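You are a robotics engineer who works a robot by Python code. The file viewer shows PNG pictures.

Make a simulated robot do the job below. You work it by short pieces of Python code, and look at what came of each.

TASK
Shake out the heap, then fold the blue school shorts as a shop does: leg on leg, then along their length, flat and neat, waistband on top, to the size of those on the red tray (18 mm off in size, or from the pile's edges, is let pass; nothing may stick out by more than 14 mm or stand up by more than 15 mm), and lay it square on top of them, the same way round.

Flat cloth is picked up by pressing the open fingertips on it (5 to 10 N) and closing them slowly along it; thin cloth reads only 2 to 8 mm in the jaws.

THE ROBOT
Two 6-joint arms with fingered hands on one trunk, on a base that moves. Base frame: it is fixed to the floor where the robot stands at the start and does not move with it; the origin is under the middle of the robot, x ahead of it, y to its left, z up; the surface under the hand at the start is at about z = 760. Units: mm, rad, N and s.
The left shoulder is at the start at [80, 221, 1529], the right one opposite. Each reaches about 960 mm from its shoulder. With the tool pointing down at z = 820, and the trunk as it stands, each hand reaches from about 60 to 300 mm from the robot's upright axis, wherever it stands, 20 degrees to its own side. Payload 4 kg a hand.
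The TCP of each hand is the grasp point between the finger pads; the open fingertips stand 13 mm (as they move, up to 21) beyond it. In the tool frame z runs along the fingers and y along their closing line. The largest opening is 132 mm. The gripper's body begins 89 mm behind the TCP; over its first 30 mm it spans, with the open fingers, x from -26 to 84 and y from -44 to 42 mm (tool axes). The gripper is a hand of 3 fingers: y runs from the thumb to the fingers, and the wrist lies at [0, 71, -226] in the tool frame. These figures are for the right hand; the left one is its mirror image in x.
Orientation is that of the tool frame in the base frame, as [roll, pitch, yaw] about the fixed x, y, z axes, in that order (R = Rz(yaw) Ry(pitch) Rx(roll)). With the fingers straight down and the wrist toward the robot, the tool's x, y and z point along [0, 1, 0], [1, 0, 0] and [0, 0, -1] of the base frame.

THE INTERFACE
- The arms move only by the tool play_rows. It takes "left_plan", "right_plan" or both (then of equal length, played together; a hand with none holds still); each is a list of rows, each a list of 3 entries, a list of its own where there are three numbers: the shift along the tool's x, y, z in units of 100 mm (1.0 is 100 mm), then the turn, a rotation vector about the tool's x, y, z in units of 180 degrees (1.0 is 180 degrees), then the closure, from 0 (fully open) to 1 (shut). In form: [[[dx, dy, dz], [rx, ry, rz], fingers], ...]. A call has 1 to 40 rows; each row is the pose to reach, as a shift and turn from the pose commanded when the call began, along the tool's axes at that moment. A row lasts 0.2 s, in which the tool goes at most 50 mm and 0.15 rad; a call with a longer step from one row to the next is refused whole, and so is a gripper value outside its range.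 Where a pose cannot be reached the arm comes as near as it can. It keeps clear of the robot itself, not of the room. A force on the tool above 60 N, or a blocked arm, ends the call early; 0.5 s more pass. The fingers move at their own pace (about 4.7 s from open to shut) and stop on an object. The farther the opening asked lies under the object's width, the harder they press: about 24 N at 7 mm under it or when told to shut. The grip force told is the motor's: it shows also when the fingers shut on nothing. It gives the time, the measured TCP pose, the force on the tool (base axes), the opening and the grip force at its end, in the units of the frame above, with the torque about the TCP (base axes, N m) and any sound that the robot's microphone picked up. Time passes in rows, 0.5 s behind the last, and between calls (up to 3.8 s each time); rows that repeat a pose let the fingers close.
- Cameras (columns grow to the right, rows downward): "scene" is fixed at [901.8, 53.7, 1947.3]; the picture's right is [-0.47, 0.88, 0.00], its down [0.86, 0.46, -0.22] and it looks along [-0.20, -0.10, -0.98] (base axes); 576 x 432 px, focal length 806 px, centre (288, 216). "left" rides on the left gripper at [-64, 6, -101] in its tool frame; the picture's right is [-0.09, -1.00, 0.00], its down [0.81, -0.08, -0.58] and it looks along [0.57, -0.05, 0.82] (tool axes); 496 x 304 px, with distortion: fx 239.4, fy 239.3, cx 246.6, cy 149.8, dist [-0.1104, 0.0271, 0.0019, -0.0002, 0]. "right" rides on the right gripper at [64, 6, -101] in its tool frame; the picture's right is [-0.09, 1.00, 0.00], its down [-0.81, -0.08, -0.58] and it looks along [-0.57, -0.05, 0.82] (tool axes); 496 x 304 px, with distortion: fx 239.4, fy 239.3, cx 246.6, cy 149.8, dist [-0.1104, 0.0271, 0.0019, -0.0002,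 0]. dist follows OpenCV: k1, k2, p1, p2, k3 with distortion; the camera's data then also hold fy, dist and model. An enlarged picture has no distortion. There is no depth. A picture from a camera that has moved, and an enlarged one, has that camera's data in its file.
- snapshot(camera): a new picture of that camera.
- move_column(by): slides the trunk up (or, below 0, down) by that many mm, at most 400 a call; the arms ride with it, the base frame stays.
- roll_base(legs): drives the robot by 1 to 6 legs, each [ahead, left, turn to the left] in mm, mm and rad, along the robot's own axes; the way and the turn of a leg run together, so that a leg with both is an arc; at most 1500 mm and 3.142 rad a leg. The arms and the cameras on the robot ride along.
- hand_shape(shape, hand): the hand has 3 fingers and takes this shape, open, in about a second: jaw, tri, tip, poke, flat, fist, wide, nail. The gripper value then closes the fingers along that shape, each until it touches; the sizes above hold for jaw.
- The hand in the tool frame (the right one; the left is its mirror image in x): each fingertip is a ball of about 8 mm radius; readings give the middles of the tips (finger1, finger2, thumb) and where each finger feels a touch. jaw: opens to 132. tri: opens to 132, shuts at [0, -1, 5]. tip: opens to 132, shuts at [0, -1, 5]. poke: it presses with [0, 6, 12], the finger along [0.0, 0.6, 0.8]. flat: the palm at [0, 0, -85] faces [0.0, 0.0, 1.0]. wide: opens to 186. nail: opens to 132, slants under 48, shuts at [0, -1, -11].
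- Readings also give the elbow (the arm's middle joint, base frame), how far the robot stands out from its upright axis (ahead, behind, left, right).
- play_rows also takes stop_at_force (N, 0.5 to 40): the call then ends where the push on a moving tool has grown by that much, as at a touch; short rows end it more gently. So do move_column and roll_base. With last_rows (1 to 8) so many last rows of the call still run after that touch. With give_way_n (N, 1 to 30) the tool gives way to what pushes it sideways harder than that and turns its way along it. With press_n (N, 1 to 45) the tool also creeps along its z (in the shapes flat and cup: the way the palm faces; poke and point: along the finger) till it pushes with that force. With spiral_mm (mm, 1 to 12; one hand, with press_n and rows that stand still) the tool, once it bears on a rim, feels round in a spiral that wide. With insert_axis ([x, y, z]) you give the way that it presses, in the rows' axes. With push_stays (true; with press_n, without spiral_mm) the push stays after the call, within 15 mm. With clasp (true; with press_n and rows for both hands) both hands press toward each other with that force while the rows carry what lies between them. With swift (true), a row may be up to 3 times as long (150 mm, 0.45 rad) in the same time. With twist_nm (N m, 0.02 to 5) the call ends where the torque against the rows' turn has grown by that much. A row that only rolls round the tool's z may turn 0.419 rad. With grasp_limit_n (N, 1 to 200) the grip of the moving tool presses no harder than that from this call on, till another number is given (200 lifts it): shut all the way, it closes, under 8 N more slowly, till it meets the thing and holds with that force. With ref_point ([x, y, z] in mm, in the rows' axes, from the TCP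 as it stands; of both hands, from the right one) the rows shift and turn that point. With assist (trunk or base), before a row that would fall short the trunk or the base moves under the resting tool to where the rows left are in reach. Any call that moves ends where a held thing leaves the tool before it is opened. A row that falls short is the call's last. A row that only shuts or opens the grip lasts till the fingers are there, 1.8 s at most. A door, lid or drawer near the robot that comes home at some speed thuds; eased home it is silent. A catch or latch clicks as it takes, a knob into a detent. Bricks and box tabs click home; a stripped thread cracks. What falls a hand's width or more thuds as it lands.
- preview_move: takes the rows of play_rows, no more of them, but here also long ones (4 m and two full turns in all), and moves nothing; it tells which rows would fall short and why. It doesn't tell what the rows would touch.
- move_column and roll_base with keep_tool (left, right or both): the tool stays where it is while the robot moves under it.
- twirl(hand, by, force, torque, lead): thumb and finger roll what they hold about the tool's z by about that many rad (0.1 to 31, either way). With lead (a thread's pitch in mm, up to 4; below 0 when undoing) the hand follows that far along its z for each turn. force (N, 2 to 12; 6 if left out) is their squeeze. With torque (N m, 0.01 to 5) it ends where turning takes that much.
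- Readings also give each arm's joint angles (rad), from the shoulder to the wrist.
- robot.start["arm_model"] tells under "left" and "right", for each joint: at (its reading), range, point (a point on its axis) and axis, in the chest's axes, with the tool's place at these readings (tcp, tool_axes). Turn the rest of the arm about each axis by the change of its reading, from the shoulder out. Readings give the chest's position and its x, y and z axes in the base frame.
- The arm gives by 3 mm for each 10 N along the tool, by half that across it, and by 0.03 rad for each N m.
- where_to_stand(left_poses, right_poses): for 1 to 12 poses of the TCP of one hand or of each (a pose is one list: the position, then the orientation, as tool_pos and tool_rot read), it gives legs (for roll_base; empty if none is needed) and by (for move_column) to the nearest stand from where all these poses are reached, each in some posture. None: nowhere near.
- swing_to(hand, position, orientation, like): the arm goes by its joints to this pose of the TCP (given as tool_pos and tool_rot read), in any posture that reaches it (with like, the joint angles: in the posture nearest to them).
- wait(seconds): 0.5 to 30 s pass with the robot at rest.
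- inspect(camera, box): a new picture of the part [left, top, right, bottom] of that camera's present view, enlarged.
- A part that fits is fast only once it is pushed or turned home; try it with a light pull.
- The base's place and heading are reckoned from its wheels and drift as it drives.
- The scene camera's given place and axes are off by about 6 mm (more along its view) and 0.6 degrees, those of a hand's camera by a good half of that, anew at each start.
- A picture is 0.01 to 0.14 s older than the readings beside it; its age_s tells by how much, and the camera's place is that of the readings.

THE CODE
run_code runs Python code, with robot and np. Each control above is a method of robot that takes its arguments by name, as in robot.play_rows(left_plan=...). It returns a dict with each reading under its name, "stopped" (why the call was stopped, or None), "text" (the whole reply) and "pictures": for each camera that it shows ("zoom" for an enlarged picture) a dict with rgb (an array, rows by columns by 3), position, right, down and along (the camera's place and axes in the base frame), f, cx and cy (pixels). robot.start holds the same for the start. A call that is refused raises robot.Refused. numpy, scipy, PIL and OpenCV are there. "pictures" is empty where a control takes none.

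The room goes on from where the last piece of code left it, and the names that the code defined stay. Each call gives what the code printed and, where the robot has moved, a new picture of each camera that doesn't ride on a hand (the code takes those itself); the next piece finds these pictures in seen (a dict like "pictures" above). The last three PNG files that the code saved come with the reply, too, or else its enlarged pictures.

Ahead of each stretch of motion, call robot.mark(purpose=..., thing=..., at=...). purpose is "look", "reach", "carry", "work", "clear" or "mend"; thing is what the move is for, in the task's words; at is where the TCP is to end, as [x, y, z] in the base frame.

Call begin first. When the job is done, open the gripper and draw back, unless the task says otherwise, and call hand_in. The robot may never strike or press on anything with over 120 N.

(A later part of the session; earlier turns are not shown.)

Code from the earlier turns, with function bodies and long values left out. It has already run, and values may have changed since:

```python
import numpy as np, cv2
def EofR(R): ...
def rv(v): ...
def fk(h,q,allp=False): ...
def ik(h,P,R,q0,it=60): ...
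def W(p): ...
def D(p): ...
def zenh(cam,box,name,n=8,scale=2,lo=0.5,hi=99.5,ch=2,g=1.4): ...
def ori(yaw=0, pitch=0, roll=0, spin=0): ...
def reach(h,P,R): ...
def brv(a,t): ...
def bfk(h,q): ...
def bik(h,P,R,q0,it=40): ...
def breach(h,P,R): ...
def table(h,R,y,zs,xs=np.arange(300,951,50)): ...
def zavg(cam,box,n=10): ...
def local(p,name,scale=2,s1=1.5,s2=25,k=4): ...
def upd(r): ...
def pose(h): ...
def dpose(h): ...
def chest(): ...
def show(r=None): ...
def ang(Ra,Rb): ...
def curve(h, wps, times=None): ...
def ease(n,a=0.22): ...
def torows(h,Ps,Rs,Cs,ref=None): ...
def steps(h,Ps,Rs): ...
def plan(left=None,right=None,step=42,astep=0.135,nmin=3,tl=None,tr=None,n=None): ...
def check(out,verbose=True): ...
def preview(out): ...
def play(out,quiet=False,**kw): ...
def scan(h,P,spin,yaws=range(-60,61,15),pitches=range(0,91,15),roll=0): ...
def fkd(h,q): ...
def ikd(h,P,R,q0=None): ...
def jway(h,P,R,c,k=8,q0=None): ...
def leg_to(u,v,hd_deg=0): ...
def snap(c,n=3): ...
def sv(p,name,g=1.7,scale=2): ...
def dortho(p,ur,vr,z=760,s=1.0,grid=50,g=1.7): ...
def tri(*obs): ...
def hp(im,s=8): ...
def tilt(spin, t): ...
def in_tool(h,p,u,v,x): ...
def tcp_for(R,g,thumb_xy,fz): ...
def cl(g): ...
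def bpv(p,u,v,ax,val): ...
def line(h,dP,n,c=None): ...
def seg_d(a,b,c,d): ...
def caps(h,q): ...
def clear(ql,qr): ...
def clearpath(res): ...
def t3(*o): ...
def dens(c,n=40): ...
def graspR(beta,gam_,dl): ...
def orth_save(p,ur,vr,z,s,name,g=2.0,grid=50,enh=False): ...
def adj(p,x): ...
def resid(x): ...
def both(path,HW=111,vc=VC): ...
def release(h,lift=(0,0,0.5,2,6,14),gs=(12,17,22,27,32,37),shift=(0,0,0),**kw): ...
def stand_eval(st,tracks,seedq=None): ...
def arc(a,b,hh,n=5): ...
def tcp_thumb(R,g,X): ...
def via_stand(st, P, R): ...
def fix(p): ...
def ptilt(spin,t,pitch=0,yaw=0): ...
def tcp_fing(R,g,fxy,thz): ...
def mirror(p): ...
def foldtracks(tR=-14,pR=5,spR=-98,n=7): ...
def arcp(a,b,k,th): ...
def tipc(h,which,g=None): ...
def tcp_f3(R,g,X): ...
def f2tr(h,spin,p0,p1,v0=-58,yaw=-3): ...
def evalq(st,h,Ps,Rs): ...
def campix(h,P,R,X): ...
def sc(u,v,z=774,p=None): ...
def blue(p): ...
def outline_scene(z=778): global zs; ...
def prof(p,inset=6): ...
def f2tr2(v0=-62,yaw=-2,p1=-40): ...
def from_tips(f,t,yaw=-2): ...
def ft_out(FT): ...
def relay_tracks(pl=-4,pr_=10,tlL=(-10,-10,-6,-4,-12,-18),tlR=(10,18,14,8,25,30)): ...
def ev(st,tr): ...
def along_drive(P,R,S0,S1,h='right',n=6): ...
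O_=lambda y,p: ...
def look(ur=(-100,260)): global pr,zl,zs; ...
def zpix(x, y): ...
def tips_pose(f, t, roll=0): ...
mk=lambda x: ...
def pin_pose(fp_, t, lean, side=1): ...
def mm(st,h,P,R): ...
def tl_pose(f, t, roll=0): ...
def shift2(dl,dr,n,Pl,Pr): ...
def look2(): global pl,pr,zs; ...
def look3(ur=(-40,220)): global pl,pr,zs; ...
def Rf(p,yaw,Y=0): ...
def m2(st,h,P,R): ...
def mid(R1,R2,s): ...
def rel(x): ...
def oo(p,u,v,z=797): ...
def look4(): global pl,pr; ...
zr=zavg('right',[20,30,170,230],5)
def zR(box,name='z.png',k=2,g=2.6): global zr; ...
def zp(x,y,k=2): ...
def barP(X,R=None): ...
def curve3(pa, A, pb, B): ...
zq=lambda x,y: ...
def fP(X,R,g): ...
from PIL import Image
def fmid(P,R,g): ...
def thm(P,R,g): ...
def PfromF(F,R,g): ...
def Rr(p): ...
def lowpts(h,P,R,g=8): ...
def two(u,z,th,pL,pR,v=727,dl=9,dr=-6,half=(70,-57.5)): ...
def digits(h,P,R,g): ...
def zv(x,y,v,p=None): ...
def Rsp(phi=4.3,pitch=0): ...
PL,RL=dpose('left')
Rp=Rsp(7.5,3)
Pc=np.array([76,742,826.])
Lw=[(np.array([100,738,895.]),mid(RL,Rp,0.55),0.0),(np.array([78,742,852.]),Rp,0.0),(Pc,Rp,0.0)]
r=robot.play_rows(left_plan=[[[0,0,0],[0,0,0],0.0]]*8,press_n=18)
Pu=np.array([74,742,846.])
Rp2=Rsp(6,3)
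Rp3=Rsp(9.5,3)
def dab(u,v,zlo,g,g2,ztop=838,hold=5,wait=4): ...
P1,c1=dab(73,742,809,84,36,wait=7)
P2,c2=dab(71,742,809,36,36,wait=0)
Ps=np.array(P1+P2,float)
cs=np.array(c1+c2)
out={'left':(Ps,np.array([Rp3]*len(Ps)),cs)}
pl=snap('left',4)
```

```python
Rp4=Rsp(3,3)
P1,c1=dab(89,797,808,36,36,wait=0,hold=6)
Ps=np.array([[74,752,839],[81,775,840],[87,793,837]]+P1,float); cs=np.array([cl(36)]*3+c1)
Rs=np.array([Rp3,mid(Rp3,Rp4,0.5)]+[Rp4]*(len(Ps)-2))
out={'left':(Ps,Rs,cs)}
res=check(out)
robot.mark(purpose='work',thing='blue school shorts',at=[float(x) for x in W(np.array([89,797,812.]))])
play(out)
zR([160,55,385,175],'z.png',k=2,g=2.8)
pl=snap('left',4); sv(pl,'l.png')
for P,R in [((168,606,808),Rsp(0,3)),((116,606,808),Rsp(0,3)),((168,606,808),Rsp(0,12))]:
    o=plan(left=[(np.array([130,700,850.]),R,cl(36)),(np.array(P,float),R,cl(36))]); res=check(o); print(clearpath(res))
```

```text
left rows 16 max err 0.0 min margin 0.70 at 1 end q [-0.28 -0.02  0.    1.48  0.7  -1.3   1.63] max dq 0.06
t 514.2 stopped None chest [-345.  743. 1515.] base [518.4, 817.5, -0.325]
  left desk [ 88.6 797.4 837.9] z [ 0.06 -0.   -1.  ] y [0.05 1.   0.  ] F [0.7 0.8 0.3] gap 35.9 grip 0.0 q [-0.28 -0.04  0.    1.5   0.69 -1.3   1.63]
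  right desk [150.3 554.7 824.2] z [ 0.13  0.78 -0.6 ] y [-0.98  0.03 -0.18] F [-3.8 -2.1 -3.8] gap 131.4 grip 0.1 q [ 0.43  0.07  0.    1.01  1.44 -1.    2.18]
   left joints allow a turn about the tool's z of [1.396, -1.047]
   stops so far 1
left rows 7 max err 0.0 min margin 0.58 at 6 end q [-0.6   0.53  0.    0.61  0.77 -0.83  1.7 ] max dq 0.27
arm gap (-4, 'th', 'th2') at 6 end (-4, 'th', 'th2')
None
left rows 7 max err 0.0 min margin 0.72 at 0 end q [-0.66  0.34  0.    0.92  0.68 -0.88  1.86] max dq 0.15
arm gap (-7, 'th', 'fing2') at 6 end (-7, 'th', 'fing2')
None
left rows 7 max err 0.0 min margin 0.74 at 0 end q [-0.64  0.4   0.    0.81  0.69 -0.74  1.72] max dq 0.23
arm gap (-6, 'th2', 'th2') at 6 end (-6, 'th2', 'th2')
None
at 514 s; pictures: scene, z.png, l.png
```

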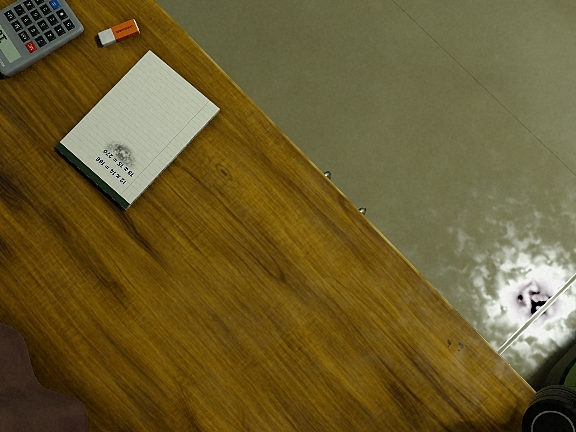

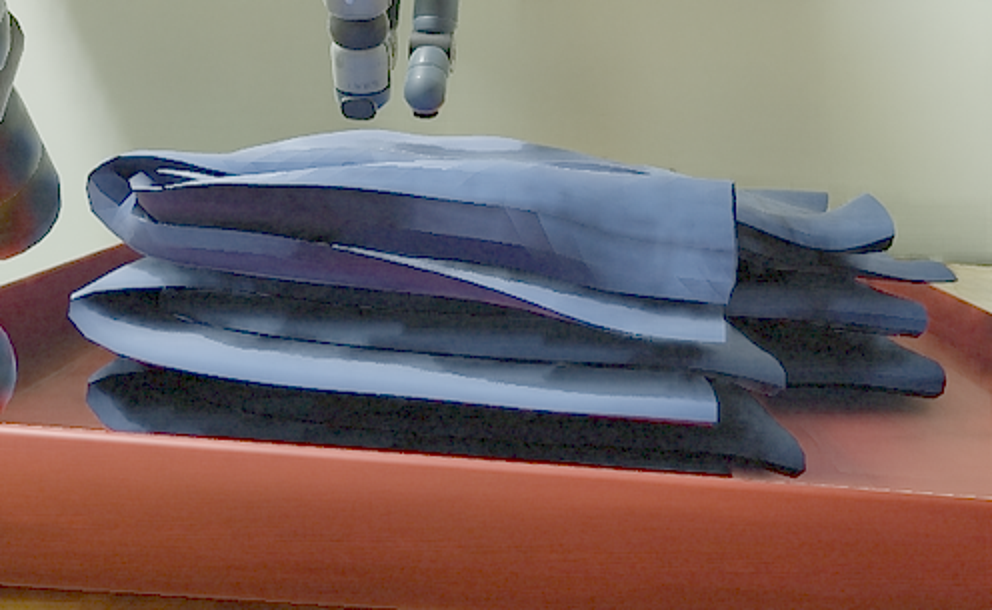

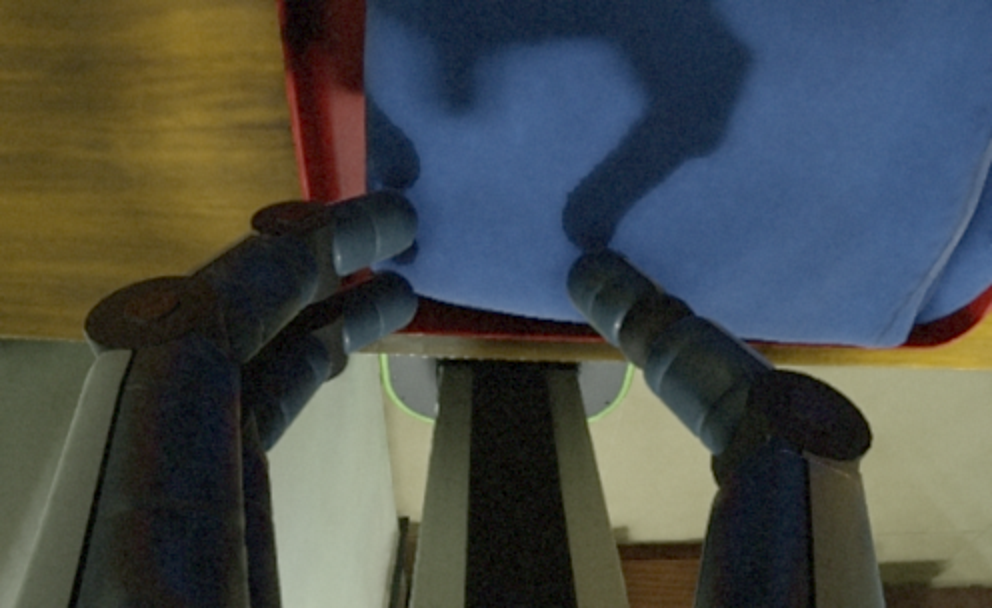

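```python
Rp5=Rsp(0,3)
PR,RR=dpose('right')
Lw=[(np.array([110,750,846.]),Rp5,cl(36)),(np.array([152,640,848.]),Rp5,cl(36)),(np.array([164,606,842.]),Rp5,cl(36)),(np.array([164,605,828.]),Rp5,cl(36))]
Rw=[(np.array([150,525,832.]),RR,0.0),(np.array([150,495,838.]),RR,0.0),(np.array([150,490,838.]),RR,0.0),(np.array([150,490,838.]),RR,0.0)]
out=plan(left=Lw,right=Rw,step=24)
res=check(out); print(clearpath(res)); print(digits('left',Lw[-1][0],Rp5,36)); print(digits('right',Rw[-1][0],RR,132),lowpts('right',Rw[-1][0],RR))
print(np.round(out['left'][0]).tolist()); print(np.round(out['right'][0]).tolist())
```

```text
left rows 15 max err 0.0 min margin 0.71 at 0 end q [-0.61  0.46  0.    0.79  0.7  -0.91  1.8 ] max dq 0.11
right rows 15 max err 0.0 min margin 0.81 at 9 end q [ 0.58  0.15  0.    0.95  1.37 -1.13  2.18] max dq 0.01
arm gap (41, 'th', 'fing2') at 14 end (41, 'th', 'fing2')
None
{'f1': [152.0, 631.0, 822.0], 'f2': [176.0, 631.0, 824.0], 'th': [164.0, 579.0, 823.0]}
{'f1': [79.0, 489.0, 813.0], 'f2': [76.0, 504.0, 831.0], 'th': [223.0, 492.0, 848.0]} {'fk1': [97.0, 467.0, 833.0], 'fk2': [94.0, 482.0, 851.0], 'fk3': [87.0, 441.0, 852.0], 'tk': [198.0, 471.0, 861.0], 'tk2': [200.0, 445.0, 882.0], 'cam1': [107.0, 370.0, 819.0], 'cam2': [191.0, 367.0, 834.0], 'cam3': [103.0, 346.0, 837.0], 'body': [94.0, 438.0, 905.0], 'body2': [178.0, 435.0, 920.0], 'wrist': [50.0, 315.0, 962.0]}
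[[90.0, 795.0, 838.0], [93.0, 787.0, 840.0], [99.0, 774.0, 843.0], [107.0, 758.0, 845.0], [114.0, 740.0, 846.0], [121.0, 723.0, 847.0], [128.0, 705.0, 847.0], [135.0, 687.0, 848.0], [141.0, 670.0, 848.0], [148.0, 652.0, 848.0], [154.0, 634.0, 848.0], [162.0, 613.0, 845.0], [164.0, 606.0, 841.0], [164.0, 605.0, 832.0], [164.0, 605.0, 828.0]]
[[150.0, 554.0, 824.0], [150.0, 551.0, 825.0], [150.0, 547.0, 826.0], [150.0, 542.0, 828.0], [150.0, 536.0, 829.0], [150.0, 531.0, 831.0], [150.0, 525.0, 832.0], [150.0, 520.0, 833.0], [150.0, 514.0, 835.0], [150.0, 509.0, 836.0], [150.0, 503.0, 837.0], [150.0, 498.0, 838.0], [150.0, 493.0, 838.0], [150.0, 490.0, 838.0], [150.0, 490.0, 838.0]]
at 514 s; pictures: none, as the robot has not moved
```

```python
robot.mark(purpose='work',thing='blue school shorts',at=[float(x) for x in W(np.array([164,605,810.]))])
play(out)
zR([175,85,375,195],'z0.png',k=2,g=2.8)
r=robot.play_rows(left_plan=[[[0,0,0],[0,0,0],cl(36)]]*10,press_n=10); upd(r); show(r)
zR([175,85,375,195],'z.png',k=2,g=2.8)
pl=snap('left',4); sv(pl,'l.png')
```

```text
t 518.4 stopped None chest [-344.  742. 1515.] base [518.3, 817.5, -0.325]
  left desk [163.8 604.5 827.5] z [ 0.06  0.   -1.  ] y [0. 1. 0.] F [0.2 0.6 0.8] gap 35.5 grip 0.1 q [-0.61  0.44  0.    0.83  0.69 -0.92  1.82]
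  right desk [150.6 489.8 837.6] z [ 0.13  0.78 -0.6 ] y [-0.98  0.03 -0.18] F [-4.3 -2.  -3.4] gap 131.4 grip 0.1 q [ 0.59  0.13  0.    0.98  1.37 -1.14  2.19]
   left joints allow a turn about the tool's z of [0.698, -0.698]
   right joints allow a turn about the tool's z of [0.524, -0.698]
   stops so far 1
t 520.6 stopped None chest [-346.  743. 1515.] base [518.3, 817.5, -0.325]
  left desk [165.9 604.9 811.4] z [ 0.06  0.01 -1.  ] y [0.   1.   0.01] F [-0.6  1.7 11. ] gap 36.7 grip 0.0 q [-0.61  0.49  0.    0.7   0.73 -0.85  1.75]
  right desk [149.6 490.6 837.9] z [ 0.13  0.78 -0.6 ] y [-0.98  0.03 -0.18] F [-4.2 -1.8 -3.2] gap 131.4 grip 0.1 q [ 0.59  0.13  0.    0.98  1.37 -1.14  2.19]
   left_mean force [0.28, 0.73, 3.64]
   right_mean force [-4.62, -0.5, -3.17]
   left joints allow a turn about the tool's z of [0.349, -0.698]
   stops so far 1
at 521 s; pictures: scene, z0.png, z.png, l.png
```

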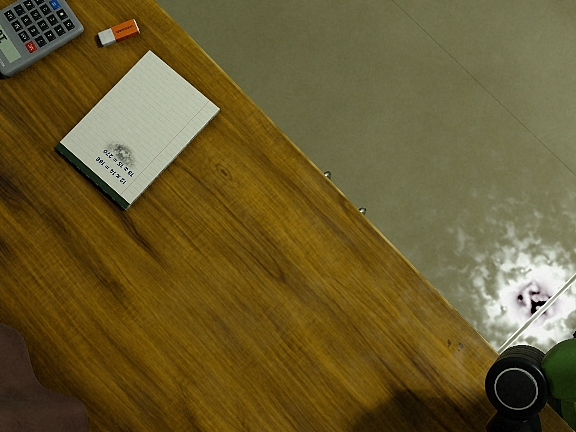

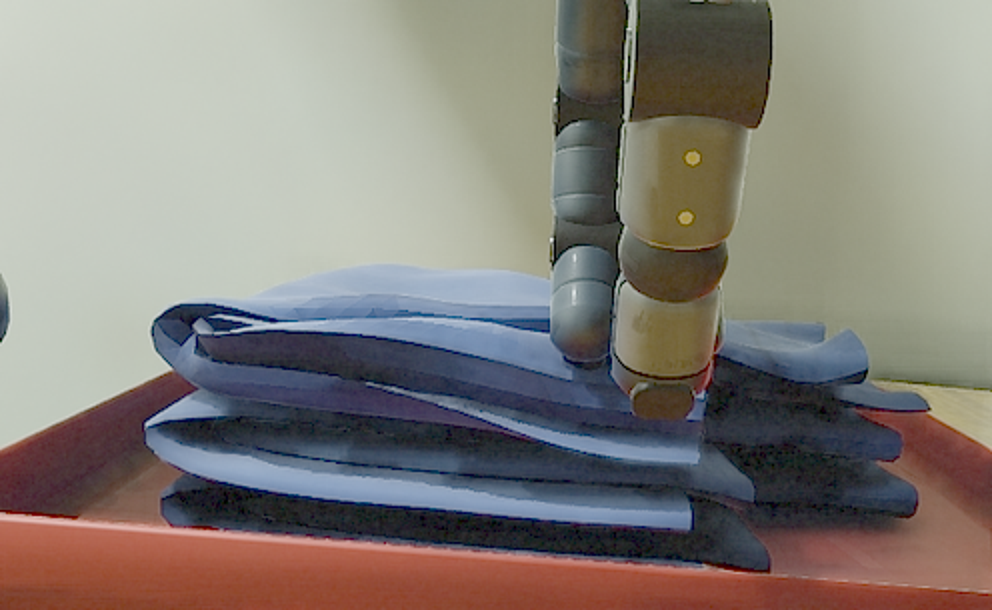

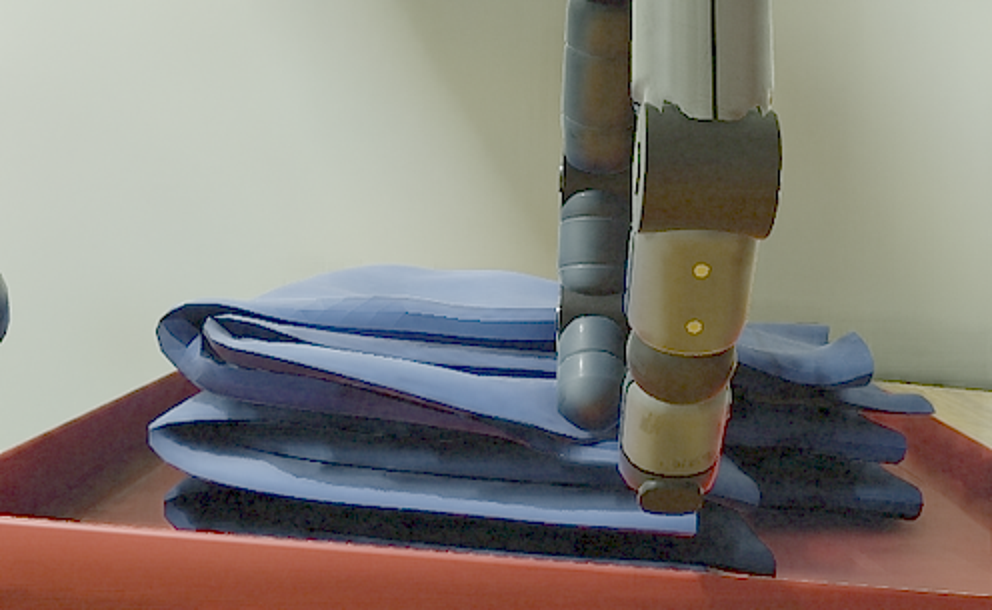

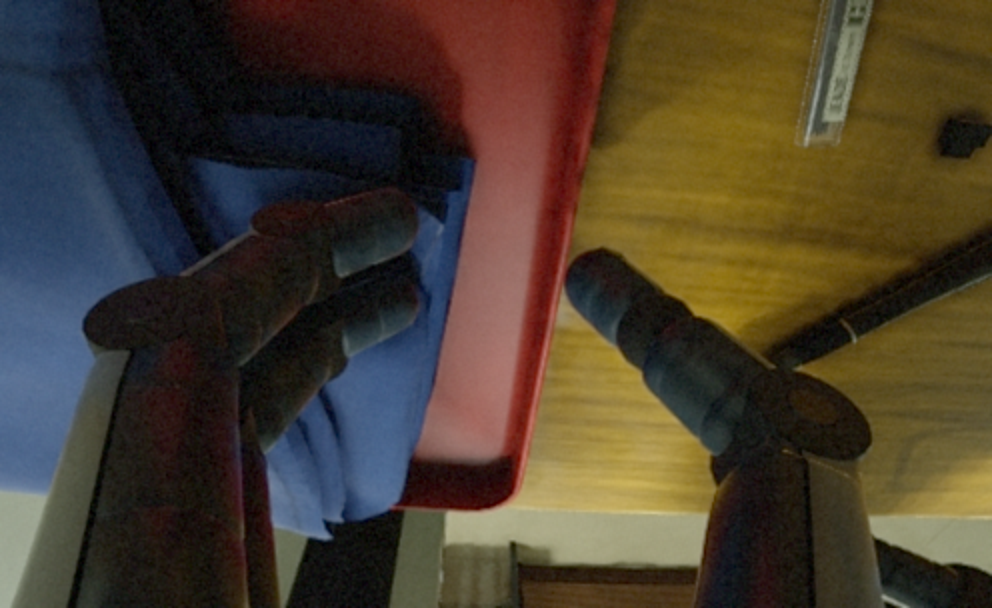

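```python
PL,RL=dpose('left')
Ps=np.array([[166,605,819],[165,605,832],[158,605,846],[142,604,852],[126,603,852],[120,603,851]],float)+np.array([0,0,2.5])
out={'left':(Ps,np.array([RL]*len(Ps)),np.full(len(Ps),cl(36)))}
play(out)
zR([175,85,375,195],'z.png',k=2,g=2.8)
pl=snap('left',4); sv(pl,'l.png')
```

```text
t 522.4 stopped None chest [-345.  743. 1515.] base [518.3, 817.5, -0.325]
  left desk [118.8 603.1 850.9] z [ 0.06  0.   -1.  ] y [0. 1. 0.] F [0.6 0.5 0.6] gap 35.9 grip 0.0 q [-0.67  0.28  0.    1.14  0.61 -1.    1.99]
  right desk [150.  490.4 837.7] z [ 0.13  0.78 -0.6 ] y [-0.98  0.03 -0.18] F [-4.2 -2.2 -3.1] gap 131.4 grip 0.1 q [ 0.59  0.13  0.    0.98  1.37 -1.14  2.19]
   left joints allow a turn about the tool's z of [1.571, -0.698]
   stops so far 1
at 522 s; pictures: scene, z.png, l.png
```

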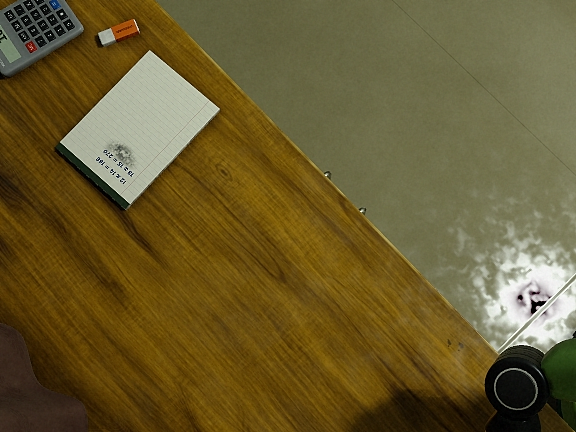

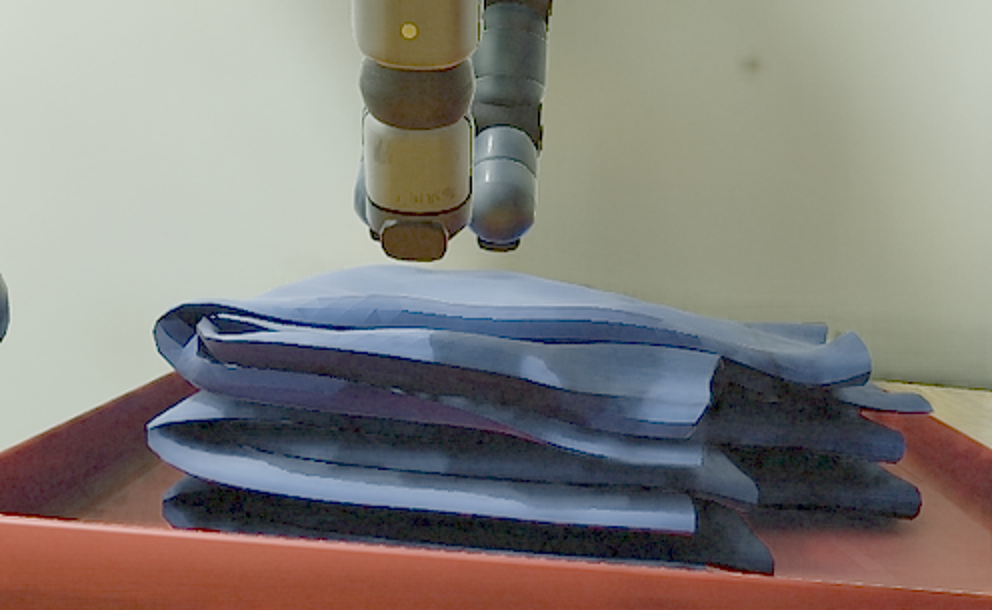

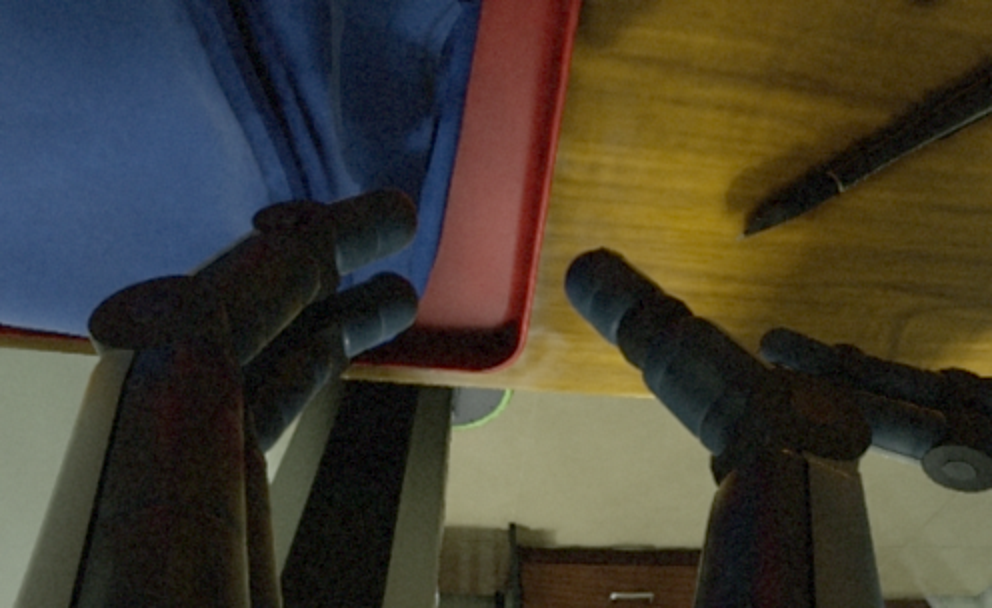

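```python
print(np.round(D(zr['position'])))
for nm,(x,y),vs in [('loop top R',(190,303),(648,655)),('loop out',(153,330),(648,655)),('left hump',(385,266),(800,830)),('left 2',(510,273),(800,830)),('left 3',(650,300),(800,830)),('hem top',(722,355),(630,645)),('hem mid',(700,400),(620,625)),('hem edge up',(690,437),(620,625)),('hem edge low',(700,463),(615,620)),('ridge mid',(450,335),(630,645)),('edge',(330,345),(622,630)),('waist hump',(852,332),(700,710)),('waist L',(826,324),(785,800)),('waist R',(868,378),(686,690)),('top R edge',(450,306),(655,680))]:
    print(nm,[zv(x,y,v) for v in vs])
```

```text
[139. 371. 847.]
loop top R [[60.4, 648.0, 813.7], [58.4, 655.0, 812.8]]
loop out [[52.6, 648.0, 806.6], [50.4, 655.0, 805.5]]
left hump [[85.4, 800.0, 815.5], [81.7, 830.0, 813.3]]
left 2 [[131.2, 800.0, 817.5], [130.7, 830.0, 815.4]]
left 3 [[184.3, 800.0, 812.5], [187.5, 830.0, 810.1]]
hem top [[184.0, 630.0, 815.4], [186.7, 645.0, 813.5]]
hem mid [[178.5, 620.0, 806.3], [179.3, 625.0, 805.5]]
hem edge up [[177.2, 620.0, 797.9], [177.9, 625.0, 796.9]]
hem edge low [[179.2, 615.0, 793.5], [180.0, 620.0, 792.4]]
ridge mid [[122.3, 630.0, 814.2], [121.4, 645.0, 812.3]]
edge [[97.6, 622.0, 810.7], [96.3, 630.0, 809.5]]
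waist hump [[233.9, 700.0, 817.0], [236.8, 710.0, 816.1]]
waist L [[248.5, 785.0, 811.2], [252.4, 800.0, 809.9]]
waist R [[235.9, 686.0, 805.8], [237.2, 690.0, 805.3]]
top R edge [[120.0, 655.0, 818.1], [118.4, 680.0, 815.5]]
at 522 s; pictures: none, as the robot has not moved
```

```python
Rp6=Rsp(0,3)
P1,c1=dab(113,607,807.5,36,36,ztop=842,wait=0,hold=5)
Ps=np.array([[115,605,842]]+P1+[[128,610,849],[150,615,850],[168,618,848],[172,618,846]],float)
out={'left':(Ps,np.array([Rp6]*len(Ps)),np.full(len(Ps),cl(36)))}
res=check(out)
robot.mark(purpose='work',thing='blue school shorts',at=[float(x) for x in W(np.array([113,607,811.]))])
play(out)
zR([175,85,375,195],'z.png',k=2,g=2.8)
z=zavg('left',[70,20,280,200],n=10); zl=z
a=z['avg']; a=np.clip(a/np.percentile(a,99.5),0,1)**0.55*255
Image.fromarray(a.astype(np.uint8)).resize((z['rgb'].shape[1]*2,z['rgb'].shape[0]*2),Image.LANCZOS).save('zl.png')
```

```text
left rows 17 max err 0.0 min margin 0.87 at 16 end q [-0.57  0.42  0.    0.91  0.68 -0.99  1.84] max dq 0.08
t 526.3 stopped None chest [-345.  743. 1515.] base [518.3, 817.5, -0.325]
  left desk [172.  618.3 845.7] z [ 0.05 -0.   -1.  ] y [ 0.  1. -0.] F [-0.7  0.5  0.6] gap 35.5 grip 0.1 q [-0.58  0.41  0.    0.93  0.67 -1.    1.85]
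  right desk [149.9 490.3 837.8] z [ 0.13  0.78 -0.6 ] y [-0.98  0.03 -0.18] F [-4.4 -2.6 -3.7] gap 131.4 grip 0.1 q [ 0.59  0.13  0.    0.98  1.37 -1.14  2.19]
   left joints allow a turn about the tool's z of [0.873, -0.698]
   stops so far 1
at 526 s; pictures: scene, z.png, zl.png
```

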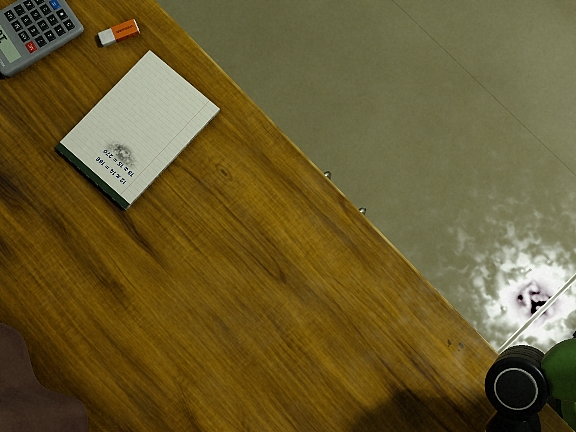

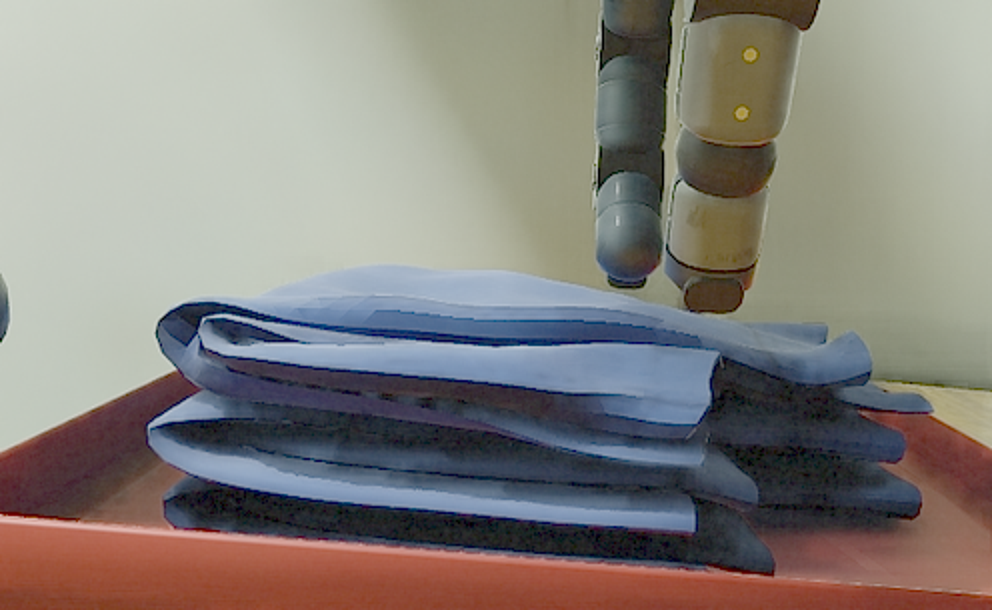

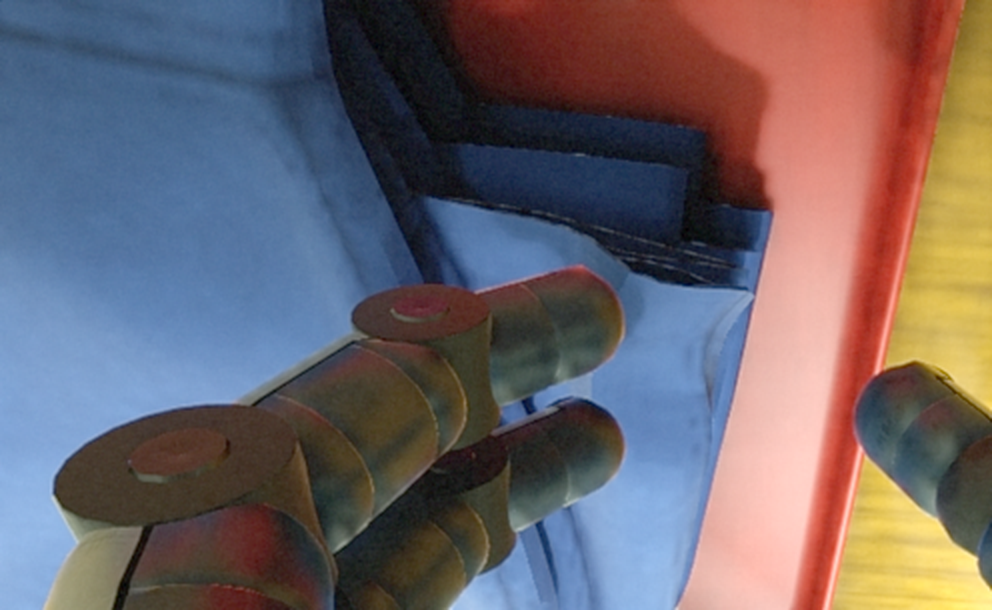

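```python
Rp7=Rsp(0,10)
P1,c1=dab(165,620,807.5,36,36,ztop=842,wait=0,hold=5)
P2=[[175,640,850],[195,672,852],[215,702,852],[230,724,850],[234,730,848]]
Ps=np.array([[168,619,839]]+P1+P2,float)
Rs=np.array([Rp6]*(1+len(P1))+[mid(Rp6,Rp7,s) for s in (0.2,0.5,0.8,1,1)])
out={'left':(Ps,Rs,np.full(len(Ps),cl(36)))}
res=check(out)
robot.mark(purpose='work',thing='blue school shorts',at=[float(x) for x in W(np.array([165,620,811.]))])
play(out)
zR([175,85,375,195],'z.png',k=2,g=2.8)
z=zavg('left',[90,0,420,200],n=10); zl=z
a=z['avg']; a=np.clip(a/np.percentile(a,99.5),0,1)**0.55*255
Image.fromarray(a.astype(np.uint8)).resize((z['rgb'].shape[1]*2,z['rgb'].shape[0]*2),Image.LANCZOS).save('zl.png')
```

```text
left rows 18 max err 0.0 min margin 0.67 at 4 end q [-0.34  0.36  0.    1.    0.7  -1.06  1.59] max dq 0.08
t 530.4 stopped None chest [-344.  743. 1515.] base [518.3, 817.5, -0.325]
  left desk [234.1 730.  848.4] z [ 0.17 -0.   -0.99] y [-0.  1. -0.] F [ 0.1 -0.3  0.3] gap 36.3 grip 0.1 q [-0.35  0.34  0.    1.03  0.7  -1.07  1.6 ]
  right desk [150.9 490.6 838.3] z [ 0.13  0.78 -0.6 ] y [-0.98  0.03 -0.18] F [-4.2 -2.1 -3.3] gap 131.4 grip 0.1 q [ 0.59  0.13  0.    0.98  1.37 -1.14  2.19]
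   left joints allow a turn about the tool's z of [1.396, -0.873]
   stops so far 1
at 530 s; pictures: scene, z.png, zl.png
```

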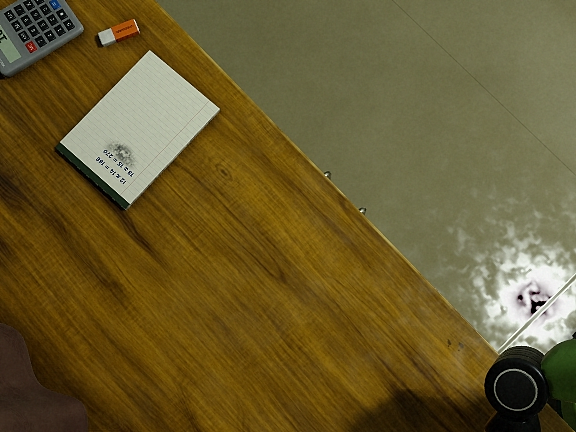

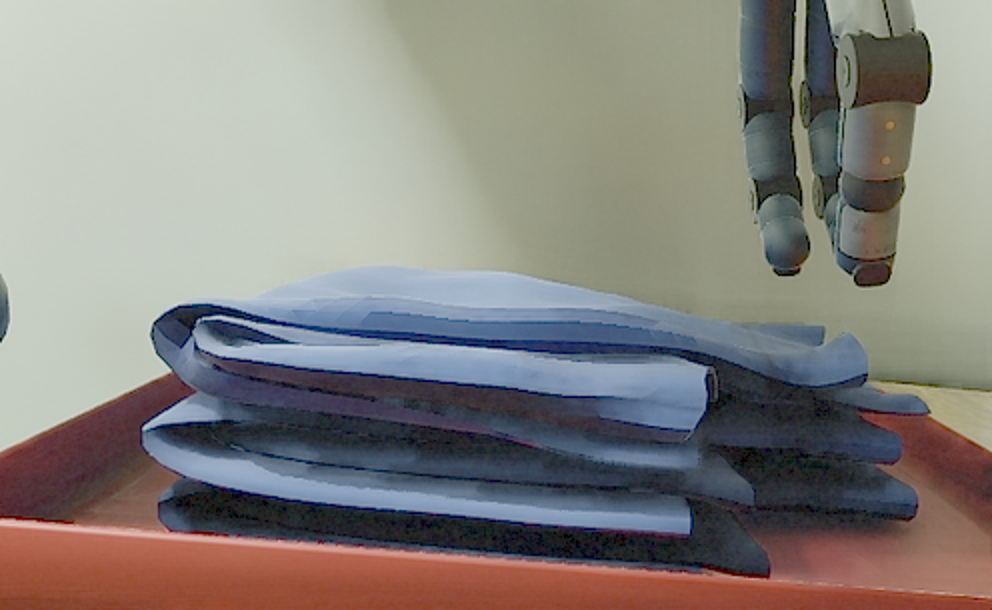

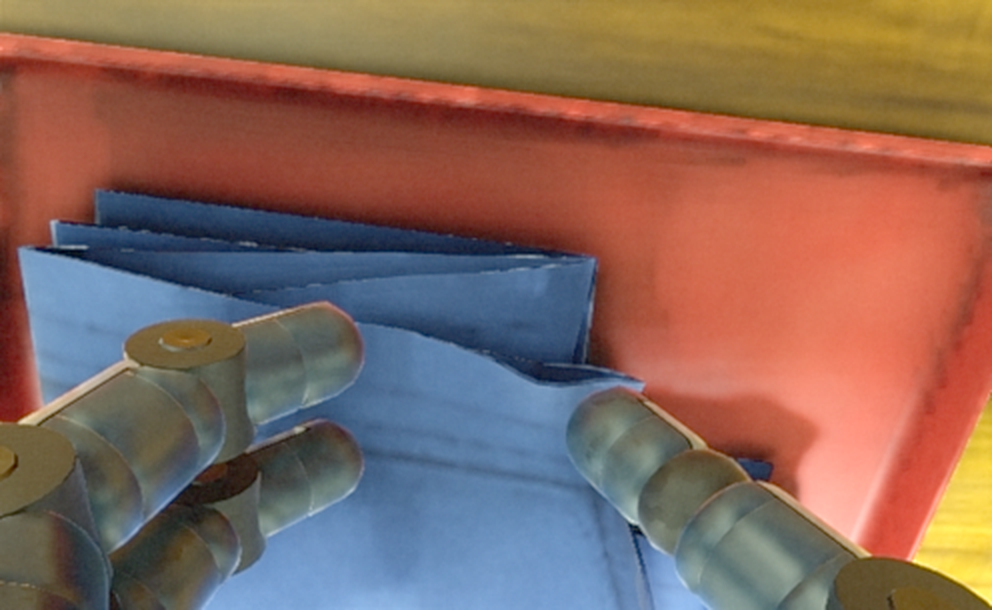

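```python
P1,c1=dab(231,736,808,36,36,ztop=842,wait=0,hold=5)
P2,c2=dab(137,795,809,36,36,ztop=842,wait=0,hold=5)
tr=[[215,746,847],[185,765,848],[155,784,847],[139,794,840]]
Ps=np.array([[232,734,839]]+P1+tr+P2,float)
Rp8=Rsp(0,4)
Rs=np.array([Rp7]*(1+len(P1))+[mid(Rp7,Rp8,s) for s in (0.25,0.5,0.75,1)]+[Rp8]*len(P2))
out={'left':(Ps,Rs,np.full(len(Ps),cl(36)))}
res=check(out)
robot.mark(purpose='work',thing='blue school shorts',at=[float(x) for x in W(np.array([137,795,812.]))])
play(out)
zR([175,85,375,195],'z.png',k=2,g=2.8)
z=zavg('left',[90,0,420,200],n=10); zl=z
a=z['avg']; a=np.clip(a/np.percentile(a,99.5),0,1)**0.55*255
Image.fromarray(a.astype(np.uint8)).resize((z['rgb'].shape[1]*2,z['rgb'].shape[0]*2),Image.LANCZOS).save('zl.png')
```

```text
left rows 29 max err 0.0 min margin 0.74 at 28 end q [-0.25  0.08  0.    1.37  0.69 -1.27  1.64] max dq 0.13
t 536.7 stopped None chest [-345.  743. 1515.] base [518.4, 817.5, -0.325]
  left desk [136.8 795.2 841.4] z [ 0.07  0.   -1.  ] y [-0.  1.  0.] F [0.2 0.7 0.6] gap 36.7 grip 0.0 q [-0.26  0.07  0.    1.39  0.69 -1.26  1.65]
  right desk [150.9 490.8 838.4] z [ 0.13  0.78 -0.6 ] y [-0.98  0.03 -0.18] F [-3.6 -2.7 -3.8] gap 131.4 grip 0.0 q [ 0.59  0.13  0.    0.98  1.37 -1.14  2.19]
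   left joints allow a turn about the tool's z of [5.061, -1.047]
   stops so far 1
at 537 s; pictures: scene, z.png, zl.png
```

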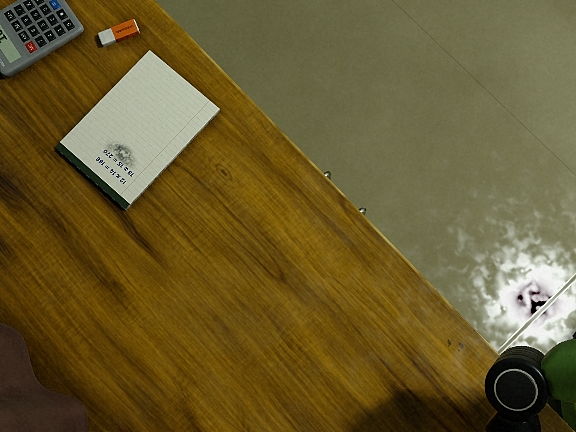

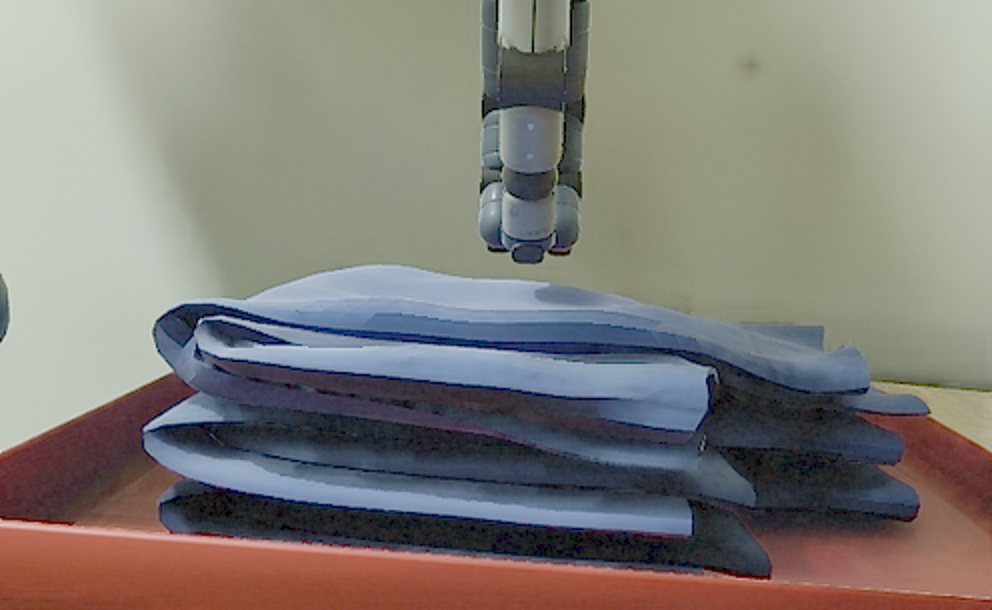

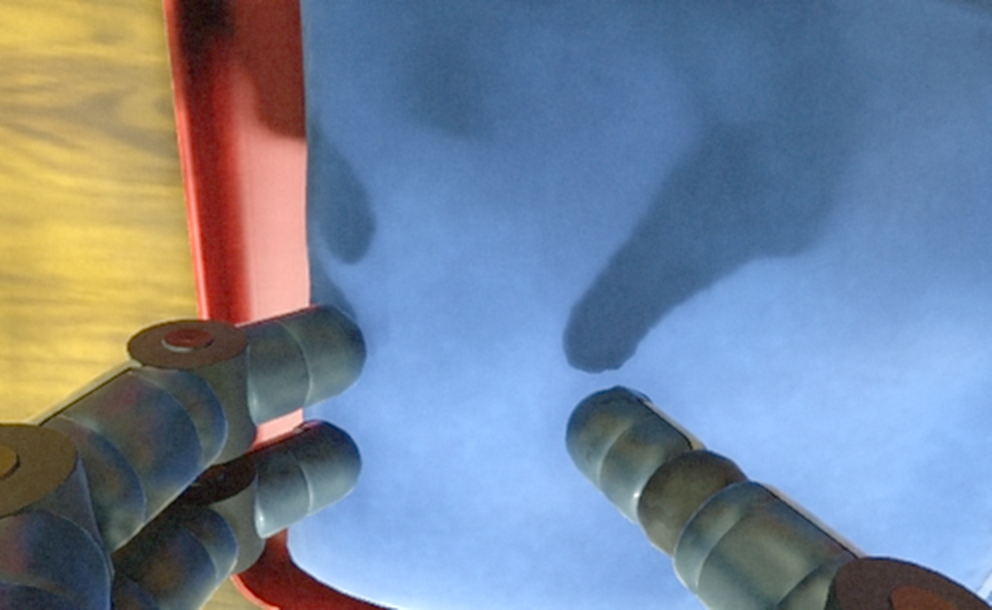

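```python
PL,RL=dpose('left')
Ro=Rsp(0,33); cam=np.array([156,724,1055.]); Po=cam-Ro@np.array([-64,6,-101]); print(Po)
Lw=[(np.array([142,780,880.]),mid(RL,Ro,0.3),0.0),(np.array([155,740,922.]),mid(RL,Ro,0.75),0.0),(Po,Ro,0.0)]
out=plan(left=Lw,step=10)
Ps,Rs,cs=out['left']; out={'left':(Ps,Rs,np.zeros(len(Ps)))}
res=check(out); print(clearpath(res))
robot.mark(purpose='clear',thing='blue school shorts',at=[float(x) for x in W(Po)])
play(out)
pl=snap('left',8); sv(pl,'l.png')
im=dortho(pl,(20,320),(570,870),z=805,s=3.0,grid=50,g=1.8); Image.fromarray(im).save('o.png')
zR([175,85,375,195],'z.png',k=2,g=2.8)
```

```text
[157.33362619 718.         935.4373744 ]
left rows 18 max err 0.0 min margin 0.75 at 0 end q [-0.53 -0.08  0.    1.72  0.47 -0.88  1.72] max dq 0.04
arm gap (187, 'th', 'fing2') at 17 end (187, 'th', 'fing2')
None
t 540.6 stopped None chest [-345.  743. 1515.] base [518.3, 817.5, -0.325]
  left desk [156.9 718.3 935.6] z [ 0.54 -0.01 -0.84] y [ 0.    1.   -0.01] F [0.3 0.2 0.5] gap 131.4 grip 0.1 q [-0.53 -0.09  0.    1.73  0.48 -0.88  1.72]
  right desk [150.8 490.8 838.3] z [ 0.13  0.78 -0.6 ] y [-0.98  0.03 -0.18] F [-3.6 -2.7 -3.6] gap 131.4 grip 0.1 q [ 0.59  0.13  0.    0.98  1.37 -1.14  2.19]
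   left joints allow a turn about the tool's z of [5.236, -0.698]
   stops so far 1
at 541 s; pictures: scene, l.png, o.png, z.png
```

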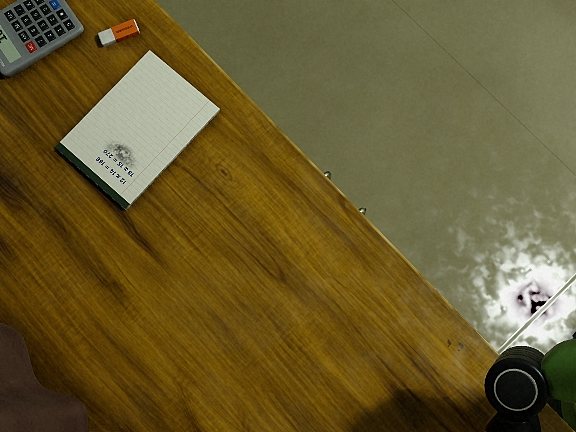

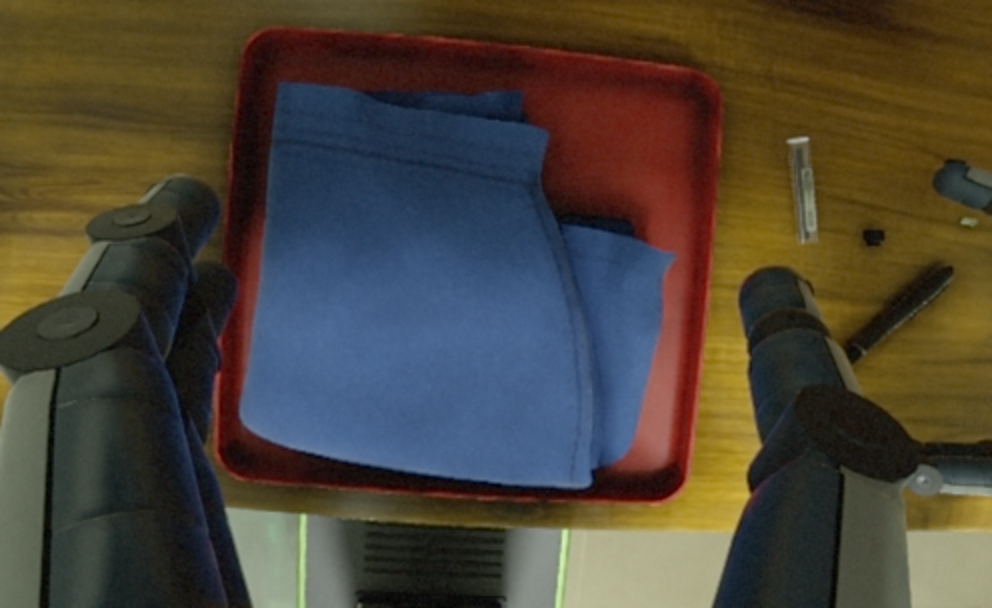

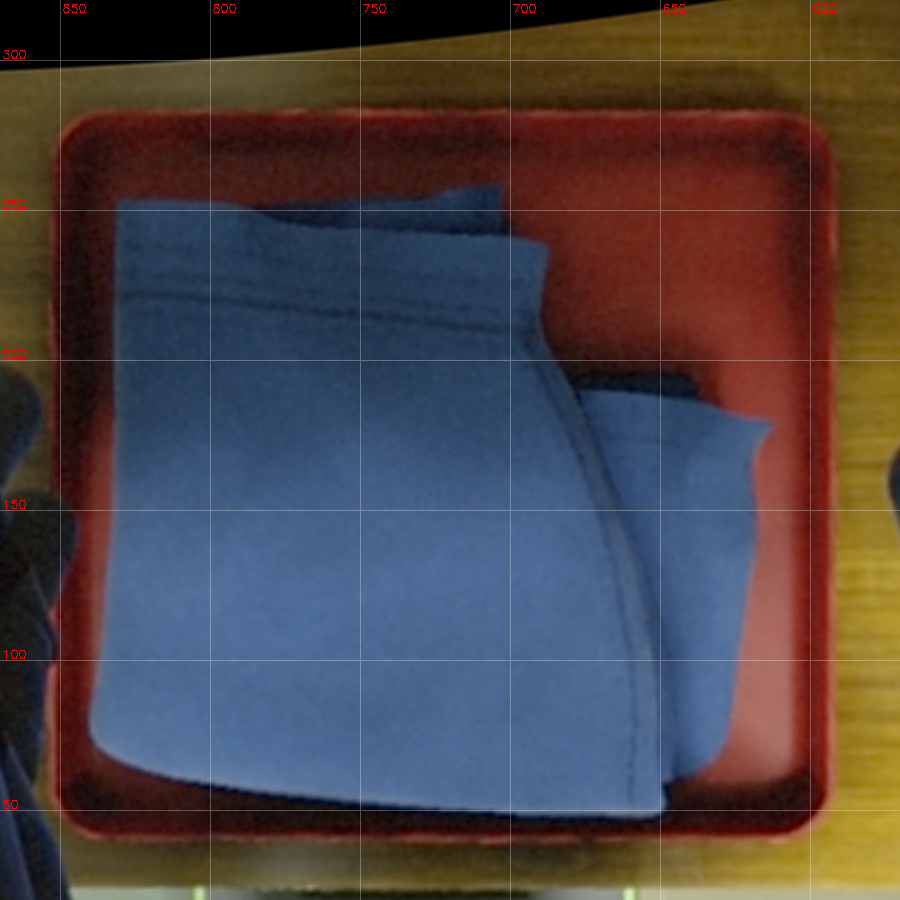

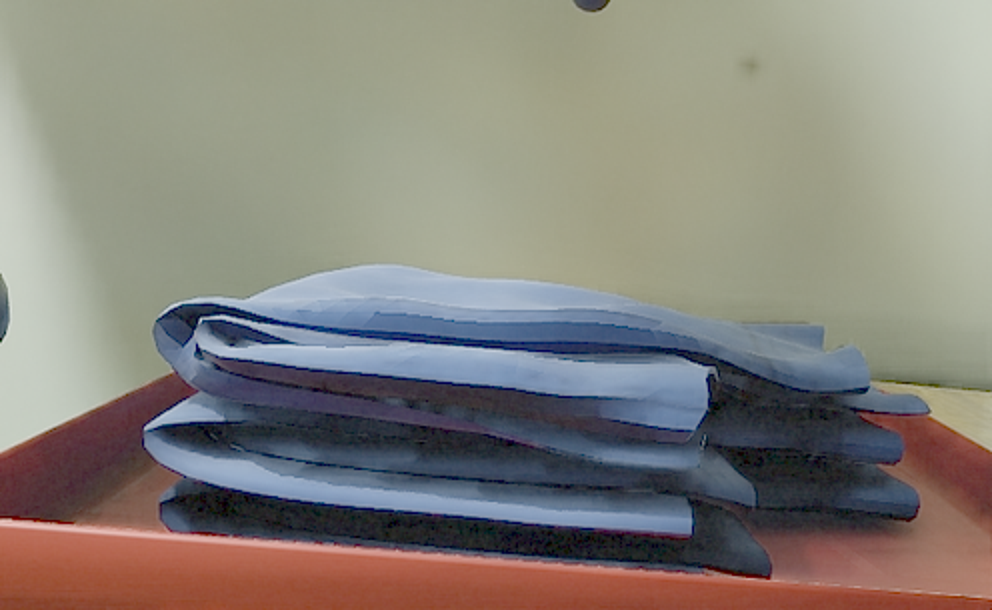

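```python
zl=zavg('left',[105,20,350,255],n=12)
a=zl['avg']; a=np.clip(a/np.percentile(a,99.7),0,1)**0.55*255
Image.fromarray(a.astype(np.uint8)).resize((zl['rgb'].shape[1]*2,zl['rgb'].shape[0]*2),Image.LANCZOS).save('zl.png')
for nm,(x,y),vs in [('loop out',(153,330),(647,650,653)),('pile1 apex',(143,432),(633,636,640)),('pile2 apex',(160,500),(633,636,640)),('waist low',(930,410),(700,703)),('pile1 waist',(902,455),(697,700)),('pile2 waist',(919,508),(697,700)),('left hump',(385,265),(780,800,830)),('left 2',(540,282),(760,800,830)),('hem top',(708,366),(635,650)),('waist hump',(850,346),(700,715)),('waist L',(822,325),(785,800)),('top R edge',(380,298),(660,690)),('loop top',(200,298),(650,680))]:
    print(nm,[zv(x,y,v) for v in vs])
zz=zavg('right',[175,85,375,195],n=4)
```

```text
loop out [[53.7, 647.0, 807.5], [52.8, 650.0, 807.0], [51.9, 653.0, 806.6]]
pile1 apex [[57.9, 633.0, 786.7], [56.9, 636.0, 786.0], [55.7, 640.0, 785.0]]
pile2 apex [[62.8, 633.0, 771.8], [61.9, 636.0, 770.9], [60.7, 640.0, 769.7]]
waist low [[260.6, 700.0, 796.9], [261.8, 703.0, 796.4]]
pile1 waist [[252.7, 697.0, 783.4], [253.8, 700.0, 782.8]]
pile2 waist [[259.7, 697.0, 768.2], [260.8, 700.0, 767.5]]
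left hump [[88.7, 780.0, 818.0], [86.2, 800.0, 816.5], [82.4, 830.0, 814.3]]
left 2 [[143.0, 760.0, 818.9], [143.3, 800.0, 815.9], [143.6, 830.0, 813.6]]
hem top [[182.6, 635.0, 812.6], [185.0, 650.0, 810.6]]
waist hump [[234.4, 700.0, 813.6], [238.8, 715.0, 812.0]]
waist L [[247.6, 785.0, 811.4], [251.6, 800.0, 810.0]]
top R edge [[103.2, 660.0, 818.6], [99.4, 690.0, 815.5]]
loop top [[62.8, 650.0, 815.6], [54.6, 680.0, 812.1]]
at 541 s; pictures: zl.png
```

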